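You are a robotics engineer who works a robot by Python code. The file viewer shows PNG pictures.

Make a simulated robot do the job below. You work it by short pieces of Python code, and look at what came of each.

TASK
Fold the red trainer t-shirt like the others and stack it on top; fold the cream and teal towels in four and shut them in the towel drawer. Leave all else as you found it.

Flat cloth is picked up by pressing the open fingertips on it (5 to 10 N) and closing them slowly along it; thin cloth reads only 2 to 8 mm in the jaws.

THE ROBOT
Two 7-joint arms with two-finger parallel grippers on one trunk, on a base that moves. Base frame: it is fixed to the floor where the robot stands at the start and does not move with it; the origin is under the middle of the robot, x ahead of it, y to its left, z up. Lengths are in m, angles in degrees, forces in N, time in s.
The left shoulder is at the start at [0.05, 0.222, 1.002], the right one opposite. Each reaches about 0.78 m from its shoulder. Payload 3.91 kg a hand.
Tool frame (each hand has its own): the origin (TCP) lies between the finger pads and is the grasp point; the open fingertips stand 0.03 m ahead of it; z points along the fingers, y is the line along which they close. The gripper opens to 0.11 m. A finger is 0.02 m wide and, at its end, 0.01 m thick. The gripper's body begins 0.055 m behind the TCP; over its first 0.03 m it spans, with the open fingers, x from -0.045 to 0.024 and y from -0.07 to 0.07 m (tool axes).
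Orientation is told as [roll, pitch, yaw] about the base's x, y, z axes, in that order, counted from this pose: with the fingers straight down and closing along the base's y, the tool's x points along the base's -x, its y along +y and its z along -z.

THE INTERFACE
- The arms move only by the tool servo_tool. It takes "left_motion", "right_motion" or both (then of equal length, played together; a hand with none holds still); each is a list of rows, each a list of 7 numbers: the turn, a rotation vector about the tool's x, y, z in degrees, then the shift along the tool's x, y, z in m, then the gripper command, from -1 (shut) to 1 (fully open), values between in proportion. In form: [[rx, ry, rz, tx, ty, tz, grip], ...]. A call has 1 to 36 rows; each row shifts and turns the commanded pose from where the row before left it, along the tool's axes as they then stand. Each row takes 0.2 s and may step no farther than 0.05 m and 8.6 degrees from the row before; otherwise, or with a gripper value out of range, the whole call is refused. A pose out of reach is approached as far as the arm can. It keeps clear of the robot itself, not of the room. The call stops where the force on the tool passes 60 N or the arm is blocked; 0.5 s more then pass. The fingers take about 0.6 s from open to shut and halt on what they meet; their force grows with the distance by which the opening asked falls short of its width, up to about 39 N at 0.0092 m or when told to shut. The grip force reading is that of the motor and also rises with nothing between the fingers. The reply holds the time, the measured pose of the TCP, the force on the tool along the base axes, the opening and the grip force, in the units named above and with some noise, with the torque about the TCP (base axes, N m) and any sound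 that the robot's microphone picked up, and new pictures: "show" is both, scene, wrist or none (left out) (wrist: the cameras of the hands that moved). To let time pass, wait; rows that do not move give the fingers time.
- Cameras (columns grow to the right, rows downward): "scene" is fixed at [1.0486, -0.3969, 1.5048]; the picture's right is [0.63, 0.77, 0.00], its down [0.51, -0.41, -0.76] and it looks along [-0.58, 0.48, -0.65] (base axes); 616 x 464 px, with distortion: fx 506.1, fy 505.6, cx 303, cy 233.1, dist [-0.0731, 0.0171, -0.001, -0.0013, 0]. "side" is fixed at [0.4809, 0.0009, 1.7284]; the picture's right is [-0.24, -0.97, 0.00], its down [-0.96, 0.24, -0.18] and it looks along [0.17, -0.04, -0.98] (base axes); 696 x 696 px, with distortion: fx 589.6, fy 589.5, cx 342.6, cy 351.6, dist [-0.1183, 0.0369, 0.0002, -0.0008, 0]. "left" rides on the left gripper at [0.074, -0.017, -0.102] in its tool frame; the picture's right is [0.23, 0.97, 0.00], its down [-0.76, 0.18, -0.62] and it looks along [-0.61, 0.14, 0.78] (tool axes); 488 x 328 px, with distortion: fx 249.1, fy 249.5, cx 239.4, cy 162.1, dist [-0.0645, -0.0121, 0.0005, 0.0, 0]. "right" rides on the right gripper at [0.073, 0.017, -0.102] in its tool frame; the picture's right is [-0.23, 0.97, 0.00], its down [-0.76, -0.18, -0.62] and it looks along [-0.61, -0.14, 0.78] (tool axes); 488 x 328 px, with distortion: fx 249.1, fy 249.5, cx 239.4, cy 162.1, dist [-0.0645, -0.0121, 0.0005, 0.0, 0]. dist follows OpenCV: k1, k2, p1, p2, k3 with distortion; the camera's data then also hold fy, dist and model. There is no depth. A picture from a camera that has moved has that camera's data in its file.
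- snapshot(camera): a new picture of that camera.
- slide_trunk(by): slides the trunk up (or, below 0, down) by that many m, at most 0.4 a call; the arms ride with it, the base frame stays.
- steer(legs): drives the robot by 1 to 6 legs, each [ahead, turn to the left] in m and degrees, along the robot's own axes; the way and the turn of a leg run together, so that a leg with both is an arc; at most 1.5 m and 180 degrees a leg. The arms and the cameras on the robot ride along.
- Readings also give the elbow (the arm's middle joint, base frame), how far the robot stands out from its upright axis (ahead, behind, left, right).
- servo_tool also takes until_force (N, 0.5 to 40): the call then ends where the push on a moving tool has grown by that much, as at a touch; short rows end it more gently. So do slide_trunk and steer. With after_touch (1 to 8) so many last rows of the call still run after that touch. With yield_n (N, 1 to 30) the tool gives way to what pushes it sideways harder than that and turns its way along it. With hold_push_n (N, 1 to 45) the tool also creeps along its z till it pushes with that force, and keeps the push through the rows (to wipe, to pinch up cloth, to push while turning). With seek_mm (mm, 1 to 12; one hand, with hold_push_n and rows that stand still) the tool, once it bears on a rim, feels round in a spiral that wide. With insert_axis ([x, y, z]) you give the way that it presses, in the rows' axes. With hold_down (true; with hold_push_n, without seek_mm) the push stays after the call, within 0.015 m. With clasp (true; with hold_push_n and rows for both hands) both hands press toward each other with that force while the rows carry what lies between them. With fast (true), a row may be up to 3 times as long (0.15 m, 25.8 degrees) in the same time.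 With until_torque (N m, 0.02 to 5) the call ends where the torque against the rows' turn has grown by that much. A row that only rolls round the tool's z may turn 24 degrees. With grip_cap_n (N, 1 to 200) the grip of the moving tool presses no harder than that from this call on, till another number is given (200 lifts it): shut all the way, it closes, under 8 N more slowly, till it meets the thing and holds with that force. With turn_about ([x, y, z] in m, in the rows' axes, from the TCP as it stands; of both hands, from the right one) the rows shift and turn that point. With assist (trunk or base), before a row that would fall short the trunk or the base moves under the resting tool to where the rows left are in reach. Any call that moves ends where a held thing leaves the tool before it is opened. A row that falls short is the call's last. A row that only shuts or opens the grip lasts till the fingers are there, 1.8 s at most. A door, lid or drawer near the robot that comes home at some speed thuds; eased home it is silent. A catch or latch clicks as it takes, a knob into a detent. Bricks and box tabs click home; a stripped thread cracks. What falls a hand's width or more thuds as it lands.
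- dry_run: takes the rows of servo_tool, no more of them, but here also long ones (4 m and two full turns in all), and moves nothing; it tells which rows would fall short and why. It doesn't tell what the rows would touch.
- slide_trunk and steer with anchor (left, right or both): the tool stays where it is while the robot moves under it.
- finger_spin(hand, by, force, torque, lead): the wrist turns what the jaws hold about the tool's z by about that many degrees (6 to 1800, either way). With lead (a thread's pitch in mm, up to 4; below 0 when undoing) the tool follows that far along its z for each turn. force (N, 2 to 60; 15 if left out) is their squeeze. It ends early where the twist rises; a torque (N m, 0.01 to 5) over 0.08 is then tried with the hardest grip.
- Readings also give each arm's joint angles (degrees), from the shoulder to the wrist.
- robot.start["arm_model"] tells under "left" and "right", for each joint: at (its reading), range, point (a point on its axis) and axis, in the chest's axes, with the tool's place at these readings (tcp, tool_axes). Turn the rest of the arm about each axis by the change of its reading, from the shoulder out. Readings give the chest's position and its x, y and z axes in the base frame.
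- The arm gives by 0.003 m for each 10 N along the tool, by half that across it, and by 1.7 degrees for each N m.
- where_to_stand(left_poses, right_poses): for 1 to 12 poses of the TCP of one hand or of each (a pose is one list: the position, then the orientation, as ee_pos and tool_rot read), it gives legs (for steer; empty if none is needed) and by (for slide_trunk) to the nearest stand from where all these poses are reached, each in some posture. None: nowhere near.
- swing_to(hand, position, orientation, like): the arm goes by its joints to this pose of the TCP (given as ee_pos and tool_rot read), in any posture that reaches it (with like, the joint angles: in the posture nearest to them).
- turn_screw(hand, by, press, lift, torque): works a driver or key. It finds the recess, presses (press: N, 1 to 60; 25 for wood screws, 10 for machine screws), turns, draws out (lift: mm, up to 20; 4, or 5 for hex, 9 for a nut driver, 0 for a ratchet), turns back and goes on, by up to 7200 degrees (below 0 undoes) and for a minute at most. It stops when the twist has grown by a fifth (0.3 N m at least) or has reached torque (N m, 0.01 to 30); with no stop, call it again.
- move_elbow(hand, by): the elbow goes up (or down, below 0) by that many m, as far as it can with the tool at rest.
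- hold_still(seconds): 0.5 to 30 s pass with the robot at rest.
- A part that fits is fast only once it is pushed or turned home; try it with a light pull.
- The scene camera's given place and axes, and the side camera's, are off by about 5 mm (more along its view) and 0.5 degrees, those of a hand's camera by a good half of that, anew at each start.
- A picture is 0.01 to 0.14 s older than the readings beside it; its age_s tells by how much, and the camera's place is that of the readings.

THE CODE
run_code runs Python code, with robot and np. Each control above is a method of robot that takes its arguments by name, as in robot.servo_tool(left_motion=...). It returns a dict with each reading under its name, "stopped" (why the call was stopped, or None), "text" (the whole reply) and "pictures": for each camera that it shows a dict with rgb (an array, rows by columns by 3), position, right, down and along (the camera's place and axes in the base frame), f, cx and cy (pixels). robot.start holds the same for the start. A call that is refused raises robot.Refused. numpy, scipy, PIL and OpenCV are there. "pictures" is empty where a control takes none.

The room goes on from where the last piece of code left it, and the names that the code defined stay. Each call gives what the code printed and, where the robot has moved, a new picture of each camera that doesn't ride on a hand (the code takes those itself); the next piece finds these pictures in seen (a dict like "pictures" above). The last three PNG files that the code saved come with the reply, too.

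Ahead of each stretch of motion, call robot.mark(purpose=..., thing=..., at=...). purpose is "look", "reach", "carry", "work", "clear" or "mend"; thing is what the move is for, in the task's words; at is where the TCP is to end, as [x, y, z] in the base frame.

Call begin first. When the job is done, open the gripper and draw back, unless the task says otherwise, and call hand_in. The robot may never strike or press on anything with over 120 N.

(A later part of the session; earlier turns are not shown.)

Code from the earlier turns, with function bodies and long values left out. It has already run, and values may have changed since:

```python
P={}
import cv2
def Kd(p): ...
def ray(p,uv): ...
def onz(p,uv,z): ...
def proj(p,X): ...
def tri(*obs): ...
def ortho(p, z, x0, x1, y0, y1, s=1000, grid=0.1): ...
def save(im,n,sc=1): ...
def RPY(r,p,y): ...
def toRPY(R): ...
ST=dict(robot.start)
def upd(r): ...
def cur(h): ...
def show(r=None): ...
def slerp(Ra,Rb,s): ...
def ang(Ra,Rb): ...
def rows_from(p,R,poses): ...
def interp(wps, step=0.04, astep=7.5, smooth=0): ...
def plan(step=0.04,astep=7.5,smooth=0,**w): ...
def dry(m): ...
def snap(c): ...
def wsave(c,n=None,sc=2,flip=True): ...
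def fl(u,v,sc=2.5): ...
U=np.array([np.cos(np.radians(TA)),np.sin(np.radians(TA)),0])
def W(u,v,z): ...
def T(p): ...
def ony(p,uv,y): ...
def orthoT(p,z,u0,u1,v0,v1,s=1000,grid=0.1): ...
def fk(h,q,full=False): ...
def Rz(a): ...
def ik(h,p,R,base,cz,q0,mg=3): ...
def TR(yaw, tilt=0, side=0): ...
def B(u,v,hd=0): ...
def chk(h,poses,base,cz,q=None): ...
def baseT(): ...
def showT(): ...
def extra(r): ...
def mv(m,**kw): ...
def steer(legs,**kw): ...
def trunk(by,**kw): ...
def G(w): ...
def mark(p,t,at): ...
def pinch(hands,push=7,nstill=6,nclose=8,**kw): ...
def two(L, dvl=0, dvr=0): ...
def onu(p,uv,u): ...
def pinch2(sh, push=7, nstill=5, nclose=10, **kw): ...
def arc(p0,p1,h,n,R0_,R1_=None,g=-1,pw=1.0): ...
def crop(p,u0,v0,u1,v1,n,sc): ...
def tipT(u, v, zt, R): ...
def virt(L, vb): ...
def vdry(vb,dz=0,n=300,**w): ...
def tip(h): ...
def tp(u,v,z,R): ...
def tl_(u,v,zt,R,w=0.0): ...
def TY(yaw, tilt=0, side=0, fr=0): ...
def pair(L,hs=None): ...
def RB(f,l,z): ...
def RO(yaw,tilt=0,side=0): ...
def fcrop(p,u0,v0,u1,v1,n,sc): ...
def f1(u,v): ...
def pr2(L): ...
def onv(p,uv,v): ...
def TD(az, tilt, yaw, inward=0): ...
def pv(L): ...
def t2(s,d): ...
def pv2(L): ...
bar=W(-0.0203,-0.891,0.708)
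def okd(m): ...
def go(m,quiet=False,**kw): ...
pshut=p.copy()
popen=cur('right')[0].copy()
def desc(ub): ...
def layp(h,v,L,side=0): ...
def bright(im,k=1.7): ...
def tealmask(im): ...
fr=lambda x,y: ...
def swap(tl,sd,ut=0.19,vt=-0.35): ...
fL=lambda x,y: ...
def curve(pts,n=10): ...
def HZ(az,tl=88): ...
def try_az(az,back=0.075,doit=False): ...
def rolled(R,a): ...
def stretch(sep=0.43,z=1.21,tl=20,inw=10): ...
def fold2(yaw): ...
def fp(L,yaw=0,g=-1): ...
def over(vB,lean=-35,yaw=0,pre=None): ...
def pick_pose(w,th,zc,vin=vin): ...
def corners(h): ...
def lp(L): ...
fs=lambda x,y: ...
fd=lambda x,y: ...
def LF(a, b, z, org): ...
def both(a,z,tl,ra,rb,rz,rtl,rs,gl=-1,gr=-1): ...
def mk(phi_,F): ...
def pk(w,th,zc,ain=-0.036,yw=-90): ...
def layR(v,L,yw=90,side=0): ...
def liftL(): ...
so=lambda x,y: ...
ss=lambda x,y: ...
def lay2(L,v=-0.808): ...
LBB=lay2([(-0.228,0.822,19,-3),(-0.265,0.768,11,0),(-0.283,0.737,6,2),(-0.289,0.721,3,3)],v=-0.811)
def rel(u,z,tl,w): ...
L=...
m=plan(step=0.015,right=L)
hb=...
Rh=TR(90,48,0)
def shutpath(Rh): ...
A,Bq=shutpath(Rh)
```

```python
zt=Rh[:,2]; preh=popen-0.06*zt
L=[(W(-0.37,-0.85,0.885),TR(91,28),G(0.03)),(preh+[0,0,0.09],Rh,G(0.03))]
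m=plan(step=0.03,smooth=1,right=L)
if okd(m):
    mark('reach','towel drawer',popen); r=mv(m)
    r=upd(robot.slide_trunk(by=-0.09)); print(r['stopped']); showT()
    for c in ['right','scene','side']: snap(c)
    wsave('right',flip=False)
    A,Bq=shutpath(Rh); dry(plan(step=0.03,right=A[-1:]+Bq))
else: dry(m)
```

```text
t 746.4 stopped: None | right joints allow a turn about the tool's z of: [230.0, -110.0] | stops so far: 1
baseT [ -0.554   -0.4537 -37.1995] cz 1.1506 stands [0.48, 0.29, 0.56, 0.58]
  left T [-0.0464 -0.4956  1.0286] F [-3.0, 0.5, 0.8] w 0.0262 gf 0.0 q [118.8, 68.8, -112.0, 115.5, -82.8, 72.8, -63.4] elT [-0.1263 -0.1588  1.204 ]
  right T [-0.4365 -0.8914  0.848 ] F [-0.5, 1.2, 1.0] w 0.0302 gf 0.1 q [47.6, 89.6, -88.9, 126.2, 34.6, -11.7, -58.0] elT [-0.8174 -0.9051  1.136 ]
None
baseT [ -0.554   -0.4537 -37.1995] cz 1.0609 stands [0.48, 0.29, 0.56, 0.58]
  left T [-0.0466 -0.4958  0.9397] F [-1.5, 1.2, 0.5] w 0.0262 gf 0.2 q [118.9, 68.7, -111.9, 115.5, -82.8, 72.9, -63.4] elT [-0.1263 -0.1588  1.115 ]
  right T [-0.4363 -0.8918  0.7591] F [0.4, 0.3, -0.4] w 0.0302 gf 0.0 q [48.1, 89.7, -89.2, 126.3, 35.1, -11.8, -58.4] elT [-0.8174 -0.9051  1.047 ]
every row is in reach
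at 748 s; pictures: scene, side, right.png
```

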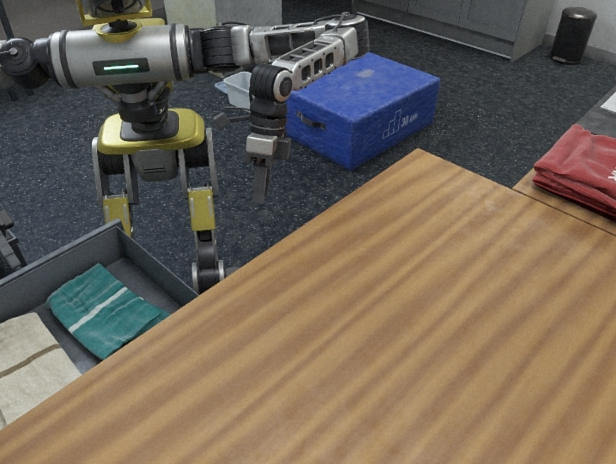

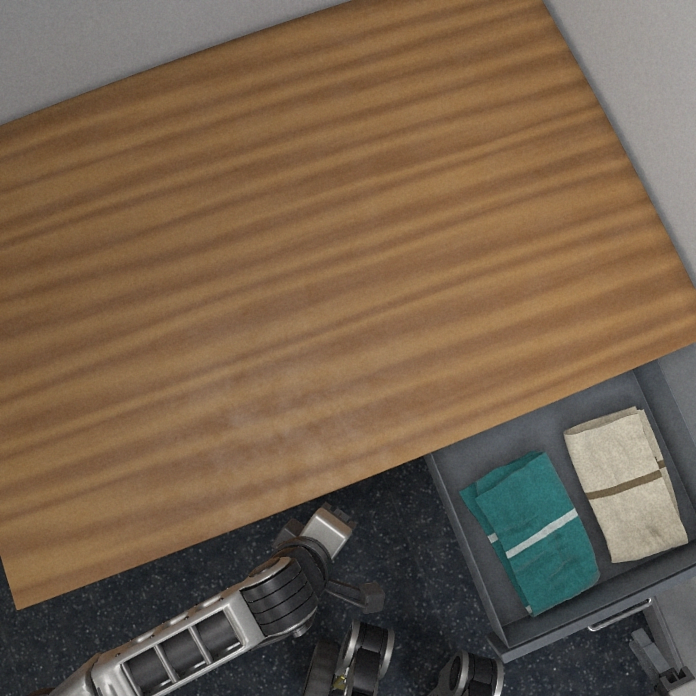

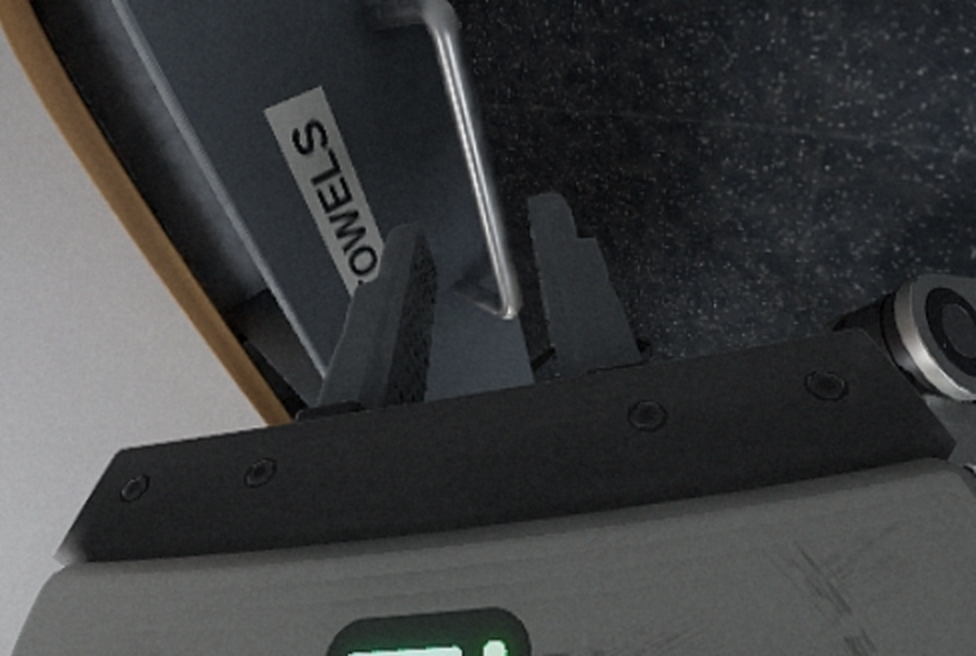

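```python
print(proj(P['right'],popen+0.014*zt)*2)
r=mv(plan(step=0.015,right=[(popen,Rh,G(0.03))]))
if not r['stopped']:
    r=mv({'right_motion':[[0,0,0,0,0,0,-1]]*2})
    if 0.005<ST['right_width']<0.014:
        d=pshut-popen; Ltot=np.linalg.norm(d); dh=d/Ltot; goal_len=Ltot-0.02
        steps=np.array([0.003,0.006,0.01,0.014]+[0.017]*17+[0.013,0.009,0.005]); steps*=goal_len/steps.sum()
        s=np.cumsum(steps); m={'right_motion':rows_from(*cur('right'),[(popen+dh*x,Rh,-1) for x in s])}
        if okd(m):
            mark('work','towel drawer',pshut); r=mv(m); print(r['text'][-300:])
        else: dry(m)
snap('right'); wsave('right',flip=False)
```

```text
[479.8316 185.3761]
t 750.2 stopped: None | right joints allow a turn about the tool's z of: [310.0, -190.0] | stops so far: 1
baseT [ -0.554   -0.4537 -37.1995] cz 1.0609 stands [0.48, 0.29, 0.56, 0.57]
  left T [-0.0467 -0.4958  0.9388] F [-1.2, 0.7, 0.8] w 0.0262 gf 0.1 q [118.8, 68.7, -112.0, 115.5, -82.8, 72.8, -63.4] elT [-0.1263 -0.1588  1.115 ]
  right T [-0.3929 -0.8926  0.7164] F [-1.1, -0.2, 0.7] w 0.0302 gf 0.0 q [43.6, 77.1, -86.0, 117.2, 23.2, -14.7, -47.5] elT [-0.7752 -0.9224  1.    ]
t 750.9 stopped: None | right joints allow a turn about the tool's z of: [310.0, -190.0] | stops so far: 1
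baseT [ -0.554   -0.4537 -37.1995] cz 1.0609 stands [0.48, 0.29, 0.56, 0.57]
  left T [-0.0466 -0.4956  0.9387] F [-1.1, 0.7, 0.8] w 0.0262 gf 0.0 q [118.8, 68.7, -112.0, 115.5, -82.8, 72.8, -63.4] elT [-0.1263 -0.1588  1.115 ]
  right T [-0.392  -0.8926  0.7175] F [2.3, 0.3, 2.3] w 0.0097 gf 39.5 q [43.7, 77.1, -86.1, 117.3, 23.2, -14.6, -47.8] elT [-0.7752 -0.9224  1.    ]
t 756.1 stopped: None | right joints allow a turn about the tool's z of: [310.0, -70.0] | stops so far: 1
baseT [ -0.554   -0.4537 -37.1995] cz 1.0604 stands [0.69, 0.29, 0.56, 0.34]
  left T [-0.0478 -0.4954  0.9397] F [-0.9, -0.6, 1.7] w 0.0262 gf 0.0 q [118.8, 68.7, -112.0, 115.5, -82.8, 72.9, -63.4] elT [-0.1263 -0.1588  1.114 ]
  right T [-0.0581 -0.8909  0.7176] F [-17.0, 0.8, 8.5] w 0.0097 gf 38.6 q [71.0, 13.5, -100.9, 46.7, 92.1, -18.9, -96.8] elT [-0.46   -0.8664  0.961 ]
ool's z of: [310.0, -70.0]
trunk travel left (down, up): [-0.303, 0.18]
robot x, y, heading: [-0.1256, 0.0242, -30.2]
stands out: [0.69, 0.29, 0.56, 0.34]
chest position: [-0.1279, 0.0269, 1.0604]
chest axes: [[0.8631, -0.505, 0.0018], [0.505, 0.8631, 0.0004], [-0.0017, 0.0006, 1.0]]
stops so far: 1
at 756 s; pictures: scene, side, right.png
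```

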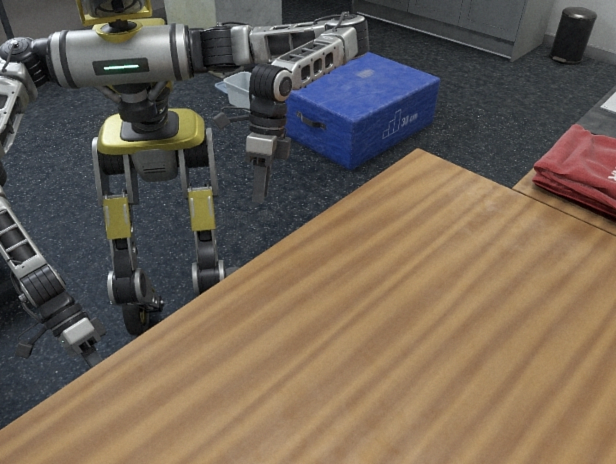

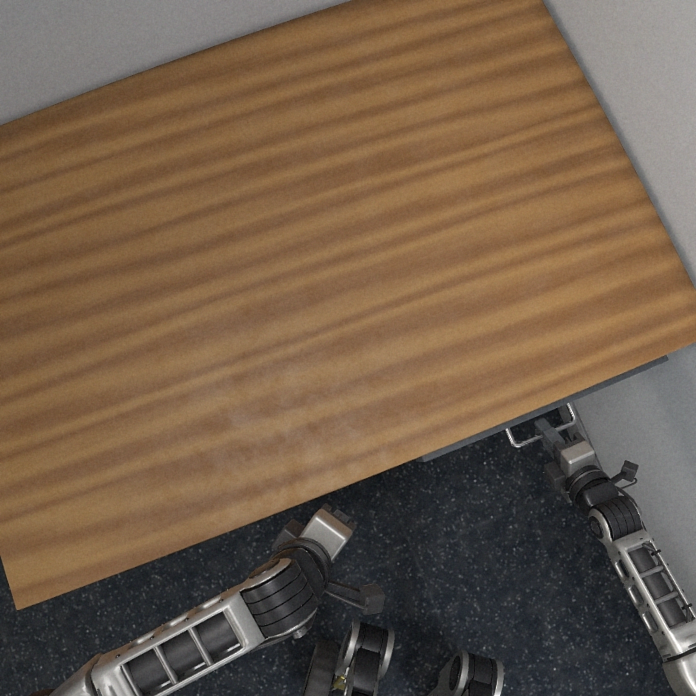

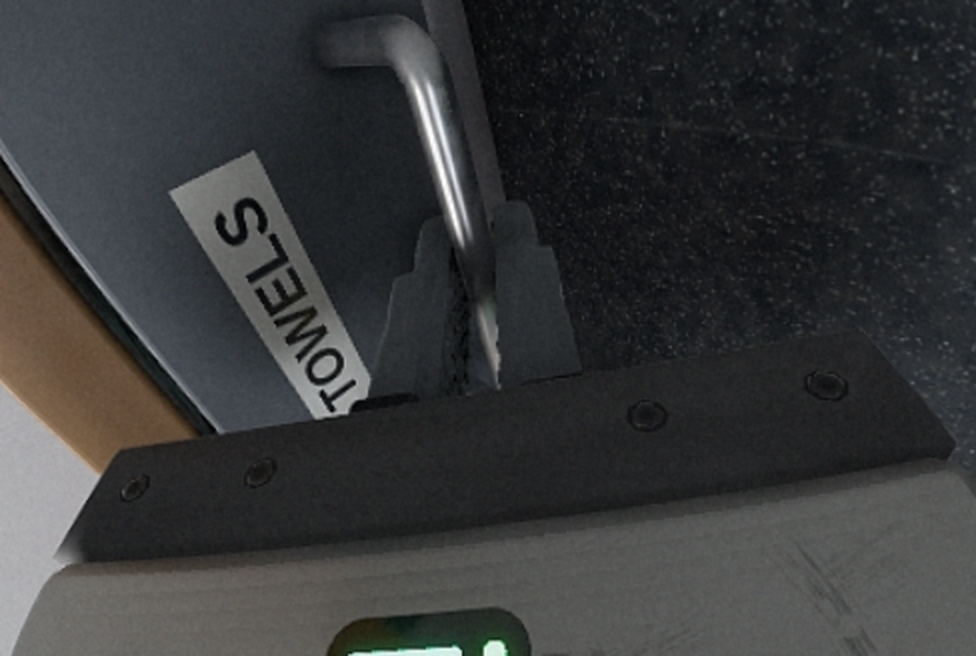

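```python
t=cur('right')[1].T@(dh*0.003)
m={'right_motion':[[0,0,0,*map(float,t),-1]]*11}
mark('work','towel drawer',pshut); r=mv(m,until_force=12); print([l for l in r['text'].split('\n') if 'sound' in l or 'stop' in l or 'hear' in l])
print(T(cur('right')[0])-T(pshut))
snap('right'); wsave('right',flip=False)
```

```text
t 758.8 stopped: stopped in row 11 (right hand): the force on the tool changed by as much as was asked; the commanded pose now lies on the row's line, as far along as the tool got | right joints allow a turn about the tool's z of: [310.0, -60.0] | heard: thud | stops so far: 1 | stopped in row 11 (right hand): the force on the tool changed by as much as was asked; the commanded pose now lies on the row's line, as far along as the tool got
baseT [ -0.5537  -0.4538 -37.1995] cz 1.0603 stands [0.71, 0.29, 0.56, 0.29]
  left T [-0.0467 -0.4955  0.939 ] F [-2.5, 0.5, 1.3] w 0.0262 gf 0.0 q [118.8, 68.7, -112.0, 115.5, -82.7, 72.9, -63.4] elT [-0.1263 -0.1588  1.114 ]
  right T [-0.031  -0.891   0.7169] F [-5.2, 1.8, 3.8] w 0.0097 gf 39.1 q [67.9, 5.0, -91.2, 31.1, 100.0, -23.7, -114.4] elT [-0.4334 -0.8304  0.948 ]
['heard: thud', 'stops so far: 1', "stopped in row 11 (right hand): the force on the tool changed by as much as was asked; the commanded pose now lies on the row's line, as far along as the tool got"]
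[ 0.0003 -0.0003  0.    ]
at 759 s; pictures: scene, side, right.png
```

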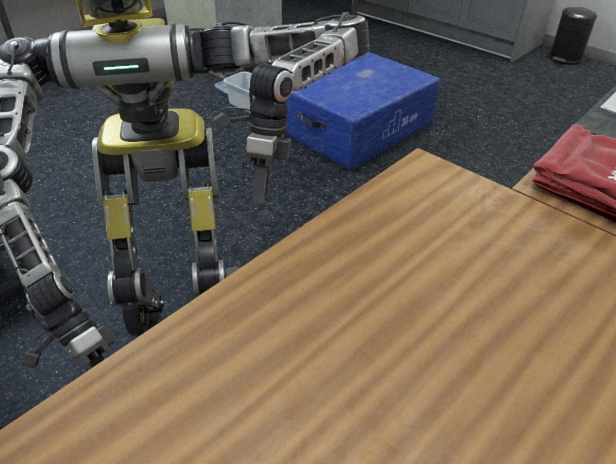

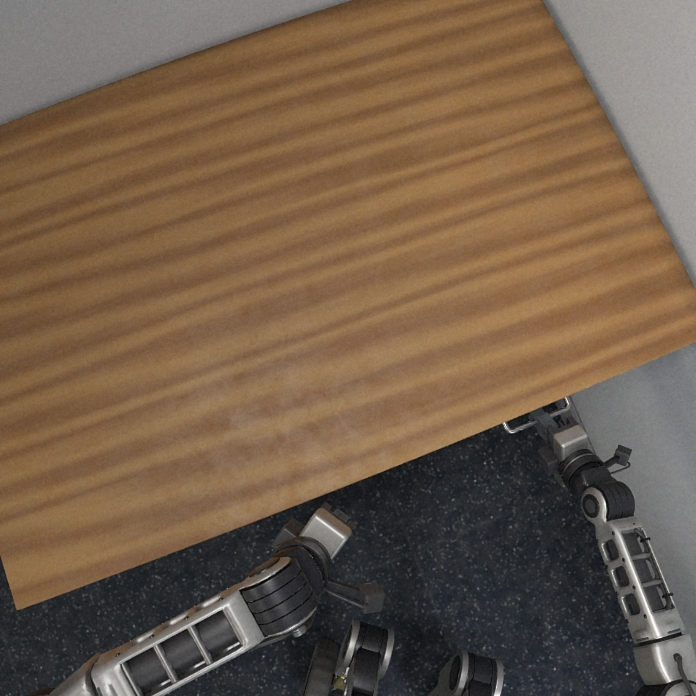

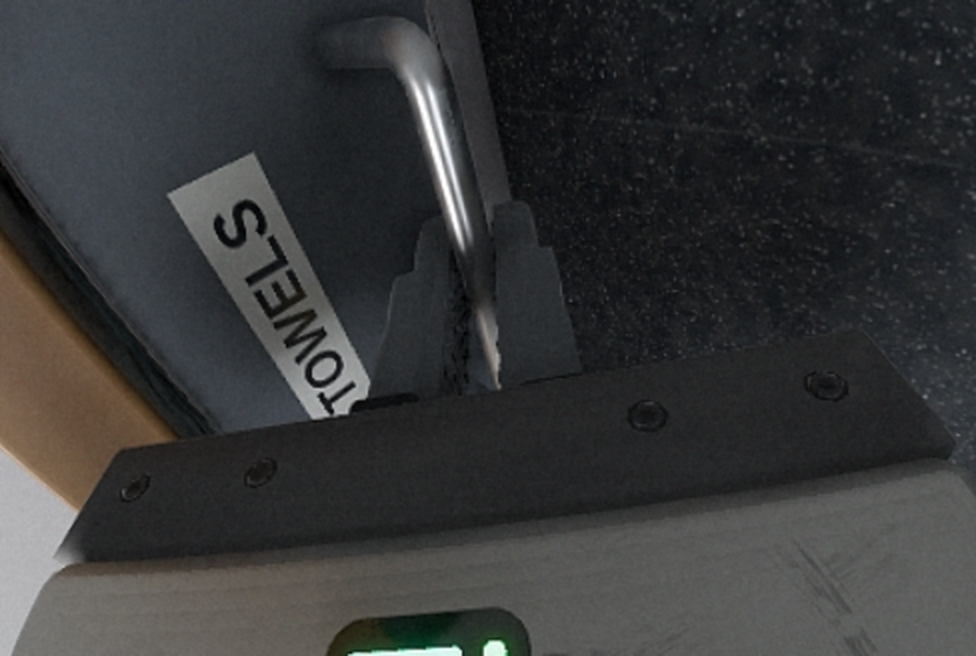

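```python
p_,R_=cur('right')
L=[(p_,R_,G(0.028)),(p_-0.012*zt,R_,G(0.028)),(p_-0.05*zt,R_,G(0.03)),(p_-0.12*zt-0.02*U,R_,G(0.06)),(W(-0.24,-0.87,0.90),TR(90,35),G(0.09))]
m=plan(step=0.025,right=L)
if okd(m):
    mark('clear','towel drawer',L[-1][0]); r=mv(m)
else: dry(m)
for c in ['scene','side','right','left']: snap(c)
S0=robot.start['pictures']
save(np.hstack([S0['scene']['rgb'],P['scene']['rgb']]),'cmp_scene.png',1.3); save(np.hstack([S0['side']['rgb'],P['side']['rgb']]),'cmp_side.png',1.1)
save(np.hstack([S0['side']['rgb'][370:460,470:600],P['side']['rgb'][370:460,470:600]]),'cmp_h.png',5)
```

```text
t 763.3 stopped: None | right joints allow a turn about the tool's z of: [240.0, -110.0] | stops so far: 1
baseT [ -0.554   -0.4537 -37.1995] cz 1.0609 stands [0.56, 0.29, 0.56, 0.51]
  left T [-0.0467 -0.4958  0.9387] F [-2.5, 0.4, 0.3] w 0.0262 gf 0.1 q [118.8, 68.7, -112.0, 115.5, -82.8, 72.8, -63.3] elT [-0.1263 -0.1588  1.115 ]
  right T [-0.2393 -0.8677  0.8977] F [-0.2, 0.5, 0.5] w 0.0901 gf 0.0 q [101.0, 50.5, -105.2, 110.7, 77.5, -49.2, -59.9] elT [-0.6218 -0.9533  1.095 ]
at 763 s; pictures: scene, side, cmp_scene.png, cmp_side.png, cmp_h.png
```

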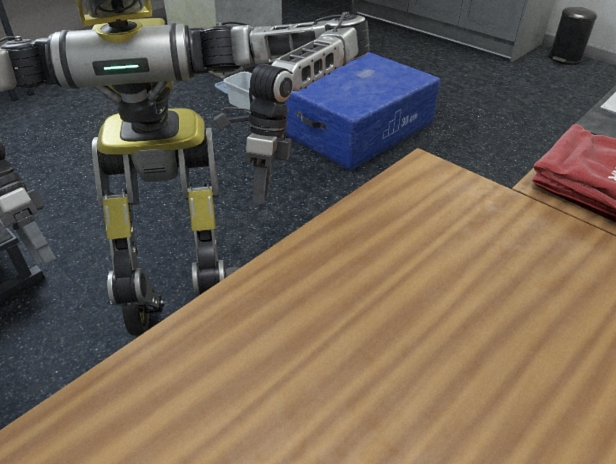

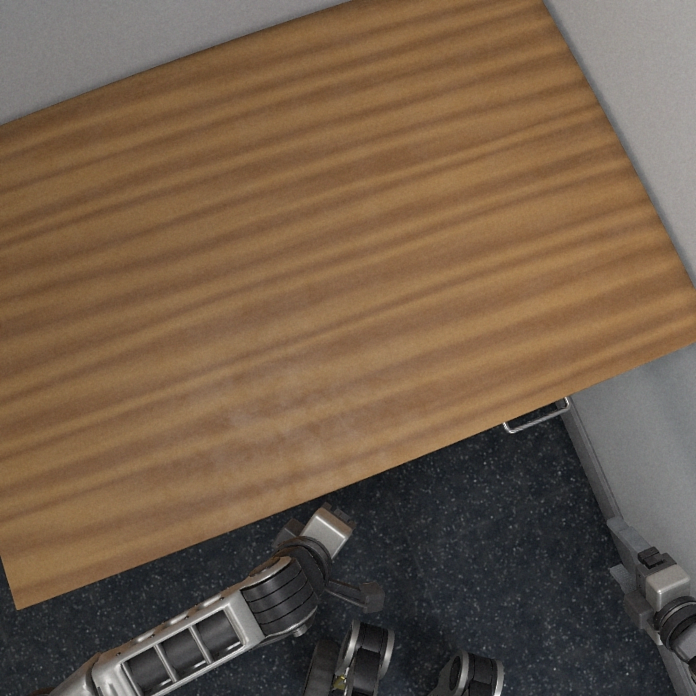

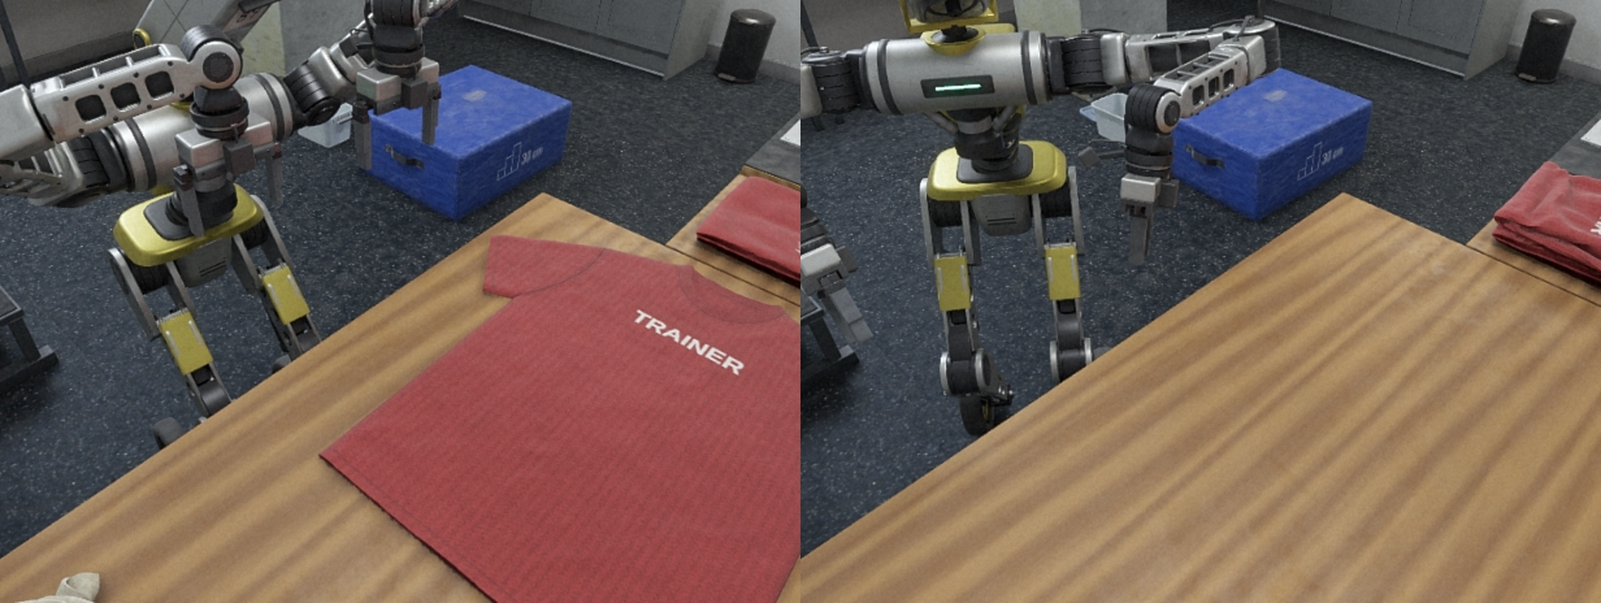

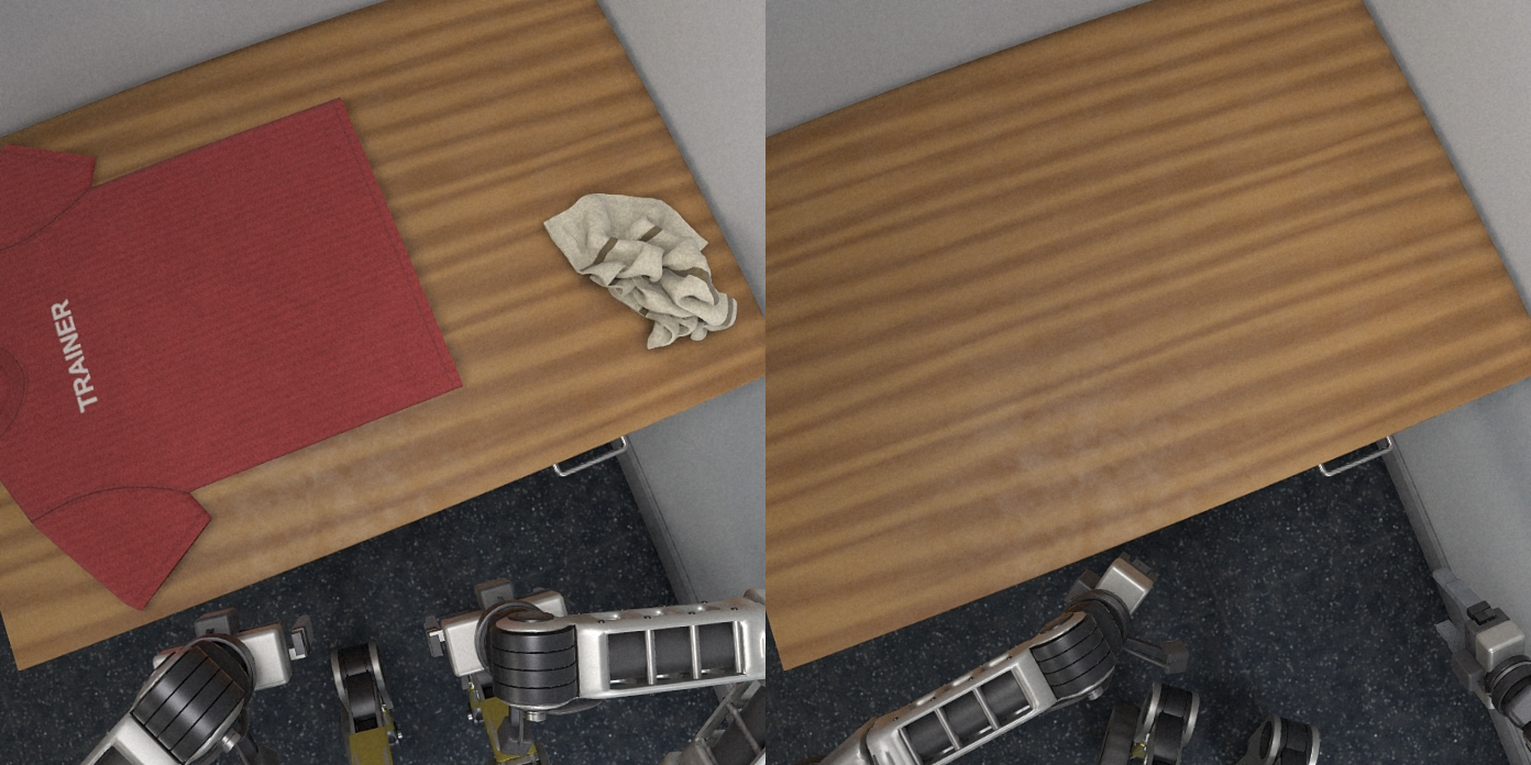

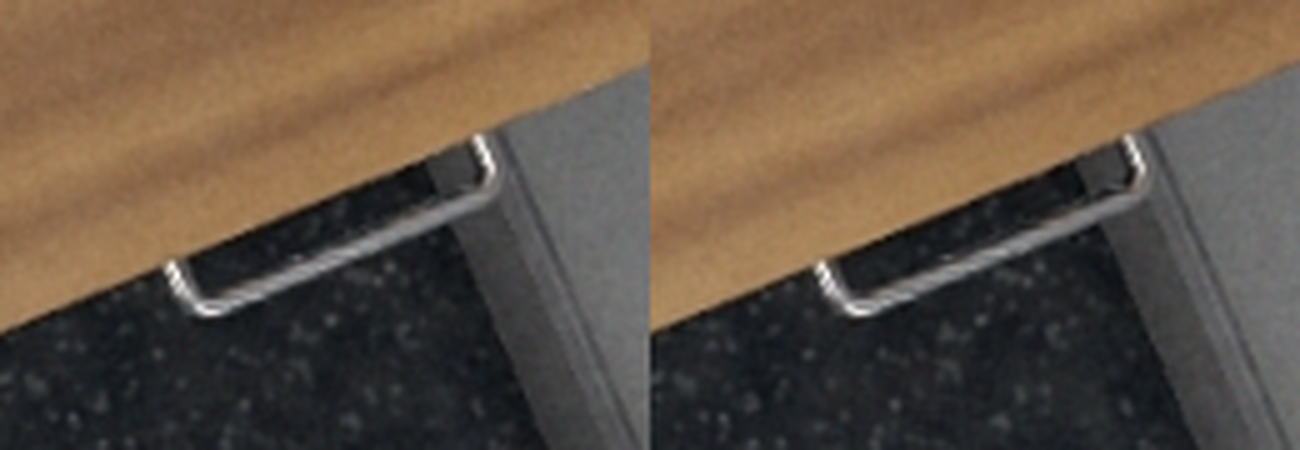

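```python
a=S0['scene']['rgb']; b=P['scene']['rgb']
save(np.vstack([a[30:210,200:616],b[30:210,200:616]]),'cmp.png',2.6)
for n,(x0,y0,x1,y1) in {'box':(345,55,445,175),'bin':(545,0,605,70),'table corner':(390,140,450,170)}.items():
    ga=cv2.cvtColor(np.ascontiguousarray(a[y0:y1,x0:x1]),cv2.COLOR_RGB2GRAY).astype(np.float32); gb=cv2.cvtColor(np.ascontiguousarray(b[y0:y1,x0:x1]),cv2.COLOR_RGB2GRAY).astype(np.float32)
    print(n,cv2.phaseCorrelate(ga,gb))
print(ST['left_width'],ST['right_width'])
```

```text
box ((0.025525626828468262, -0.025209913385950244), 0.9568487380345663)
bin ((0.02785246569320421, 0.09160299597458987), 0.9499772946039836)
table corner ((-0.09430933849327872, -0.0018950255426908313), 1.0029830378956266)
0.0262 0.0901
at 763 s; pictures: cmp.png
```

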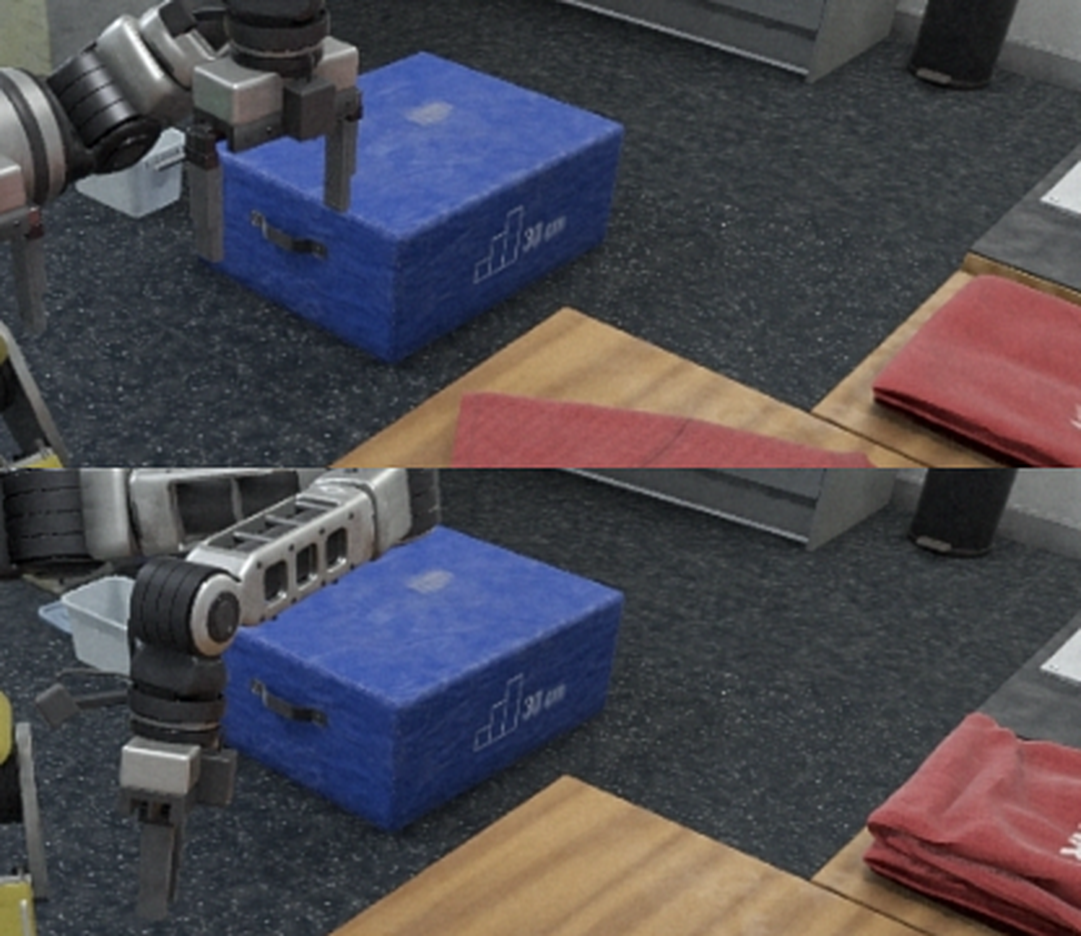

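```python
p_,R_=cur('left'); g_=p_-0.04*U+[0,0,0.05]
m=plan(step=0.02,left=[(g_,R_,1)])
if okd(m):
    mark('clear','teal towel',g_); r=mv(m)
else: dry(m)
```

```text
t 764.5 stopped: None | left joints allow a turn about the tool's z of: [110.0, -230.0] | stops so far: 1
baseT [ -0.554   -0.4537 -37.1995] cz 1.0609 stands [0.56, 0.29, 0.56, 0.51]
  left T [-0.0873 -0.4957  0.989 ] F [-2.4, 0.7, 0.2] w 0.1096 gf 0.0 q [124.5, 68.4, -106.7, 121.1, -77.7, 80.1, -56.6] elT [-0.131  -0.1562  1.128 ]
  right T [-0.2394 -0.8677  0.8977] F [-0.3, 0.9, 0.6] w 0.0901 gf 0.2 q [101.0, 50.5, -105.2, 110.7, 77.5, -49.2, -59.9] elT [-0.6218 -0.9533  1.095 ]
at 765 s; pictures: scene, side
```

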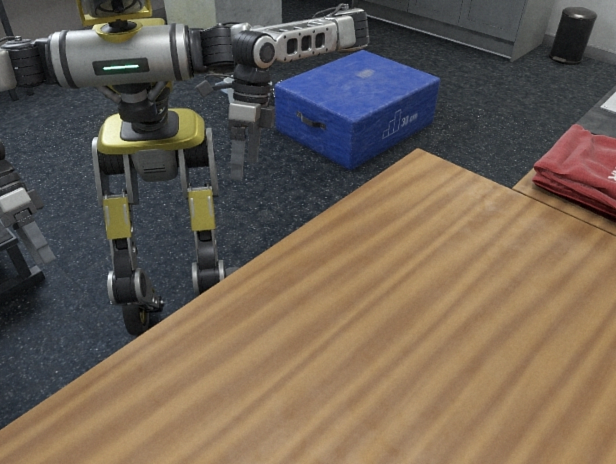

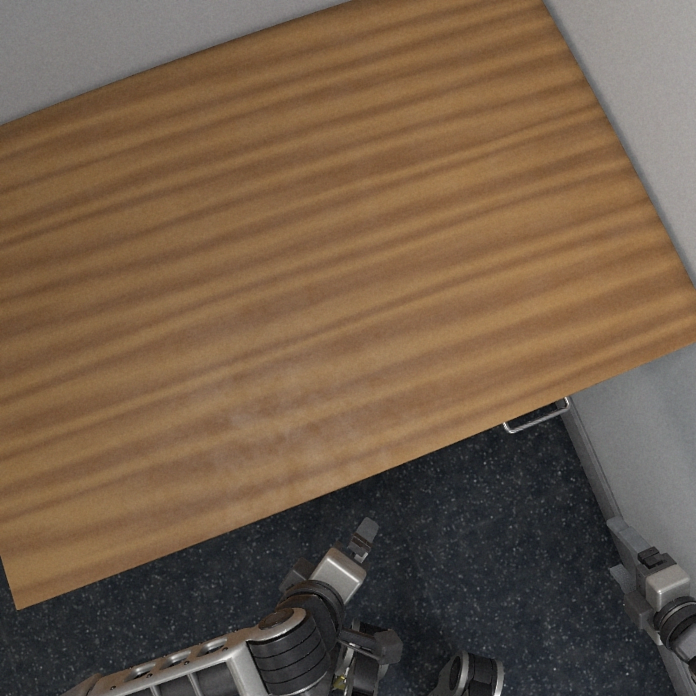

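Request:
hand_in()

```text
Handed in.
```

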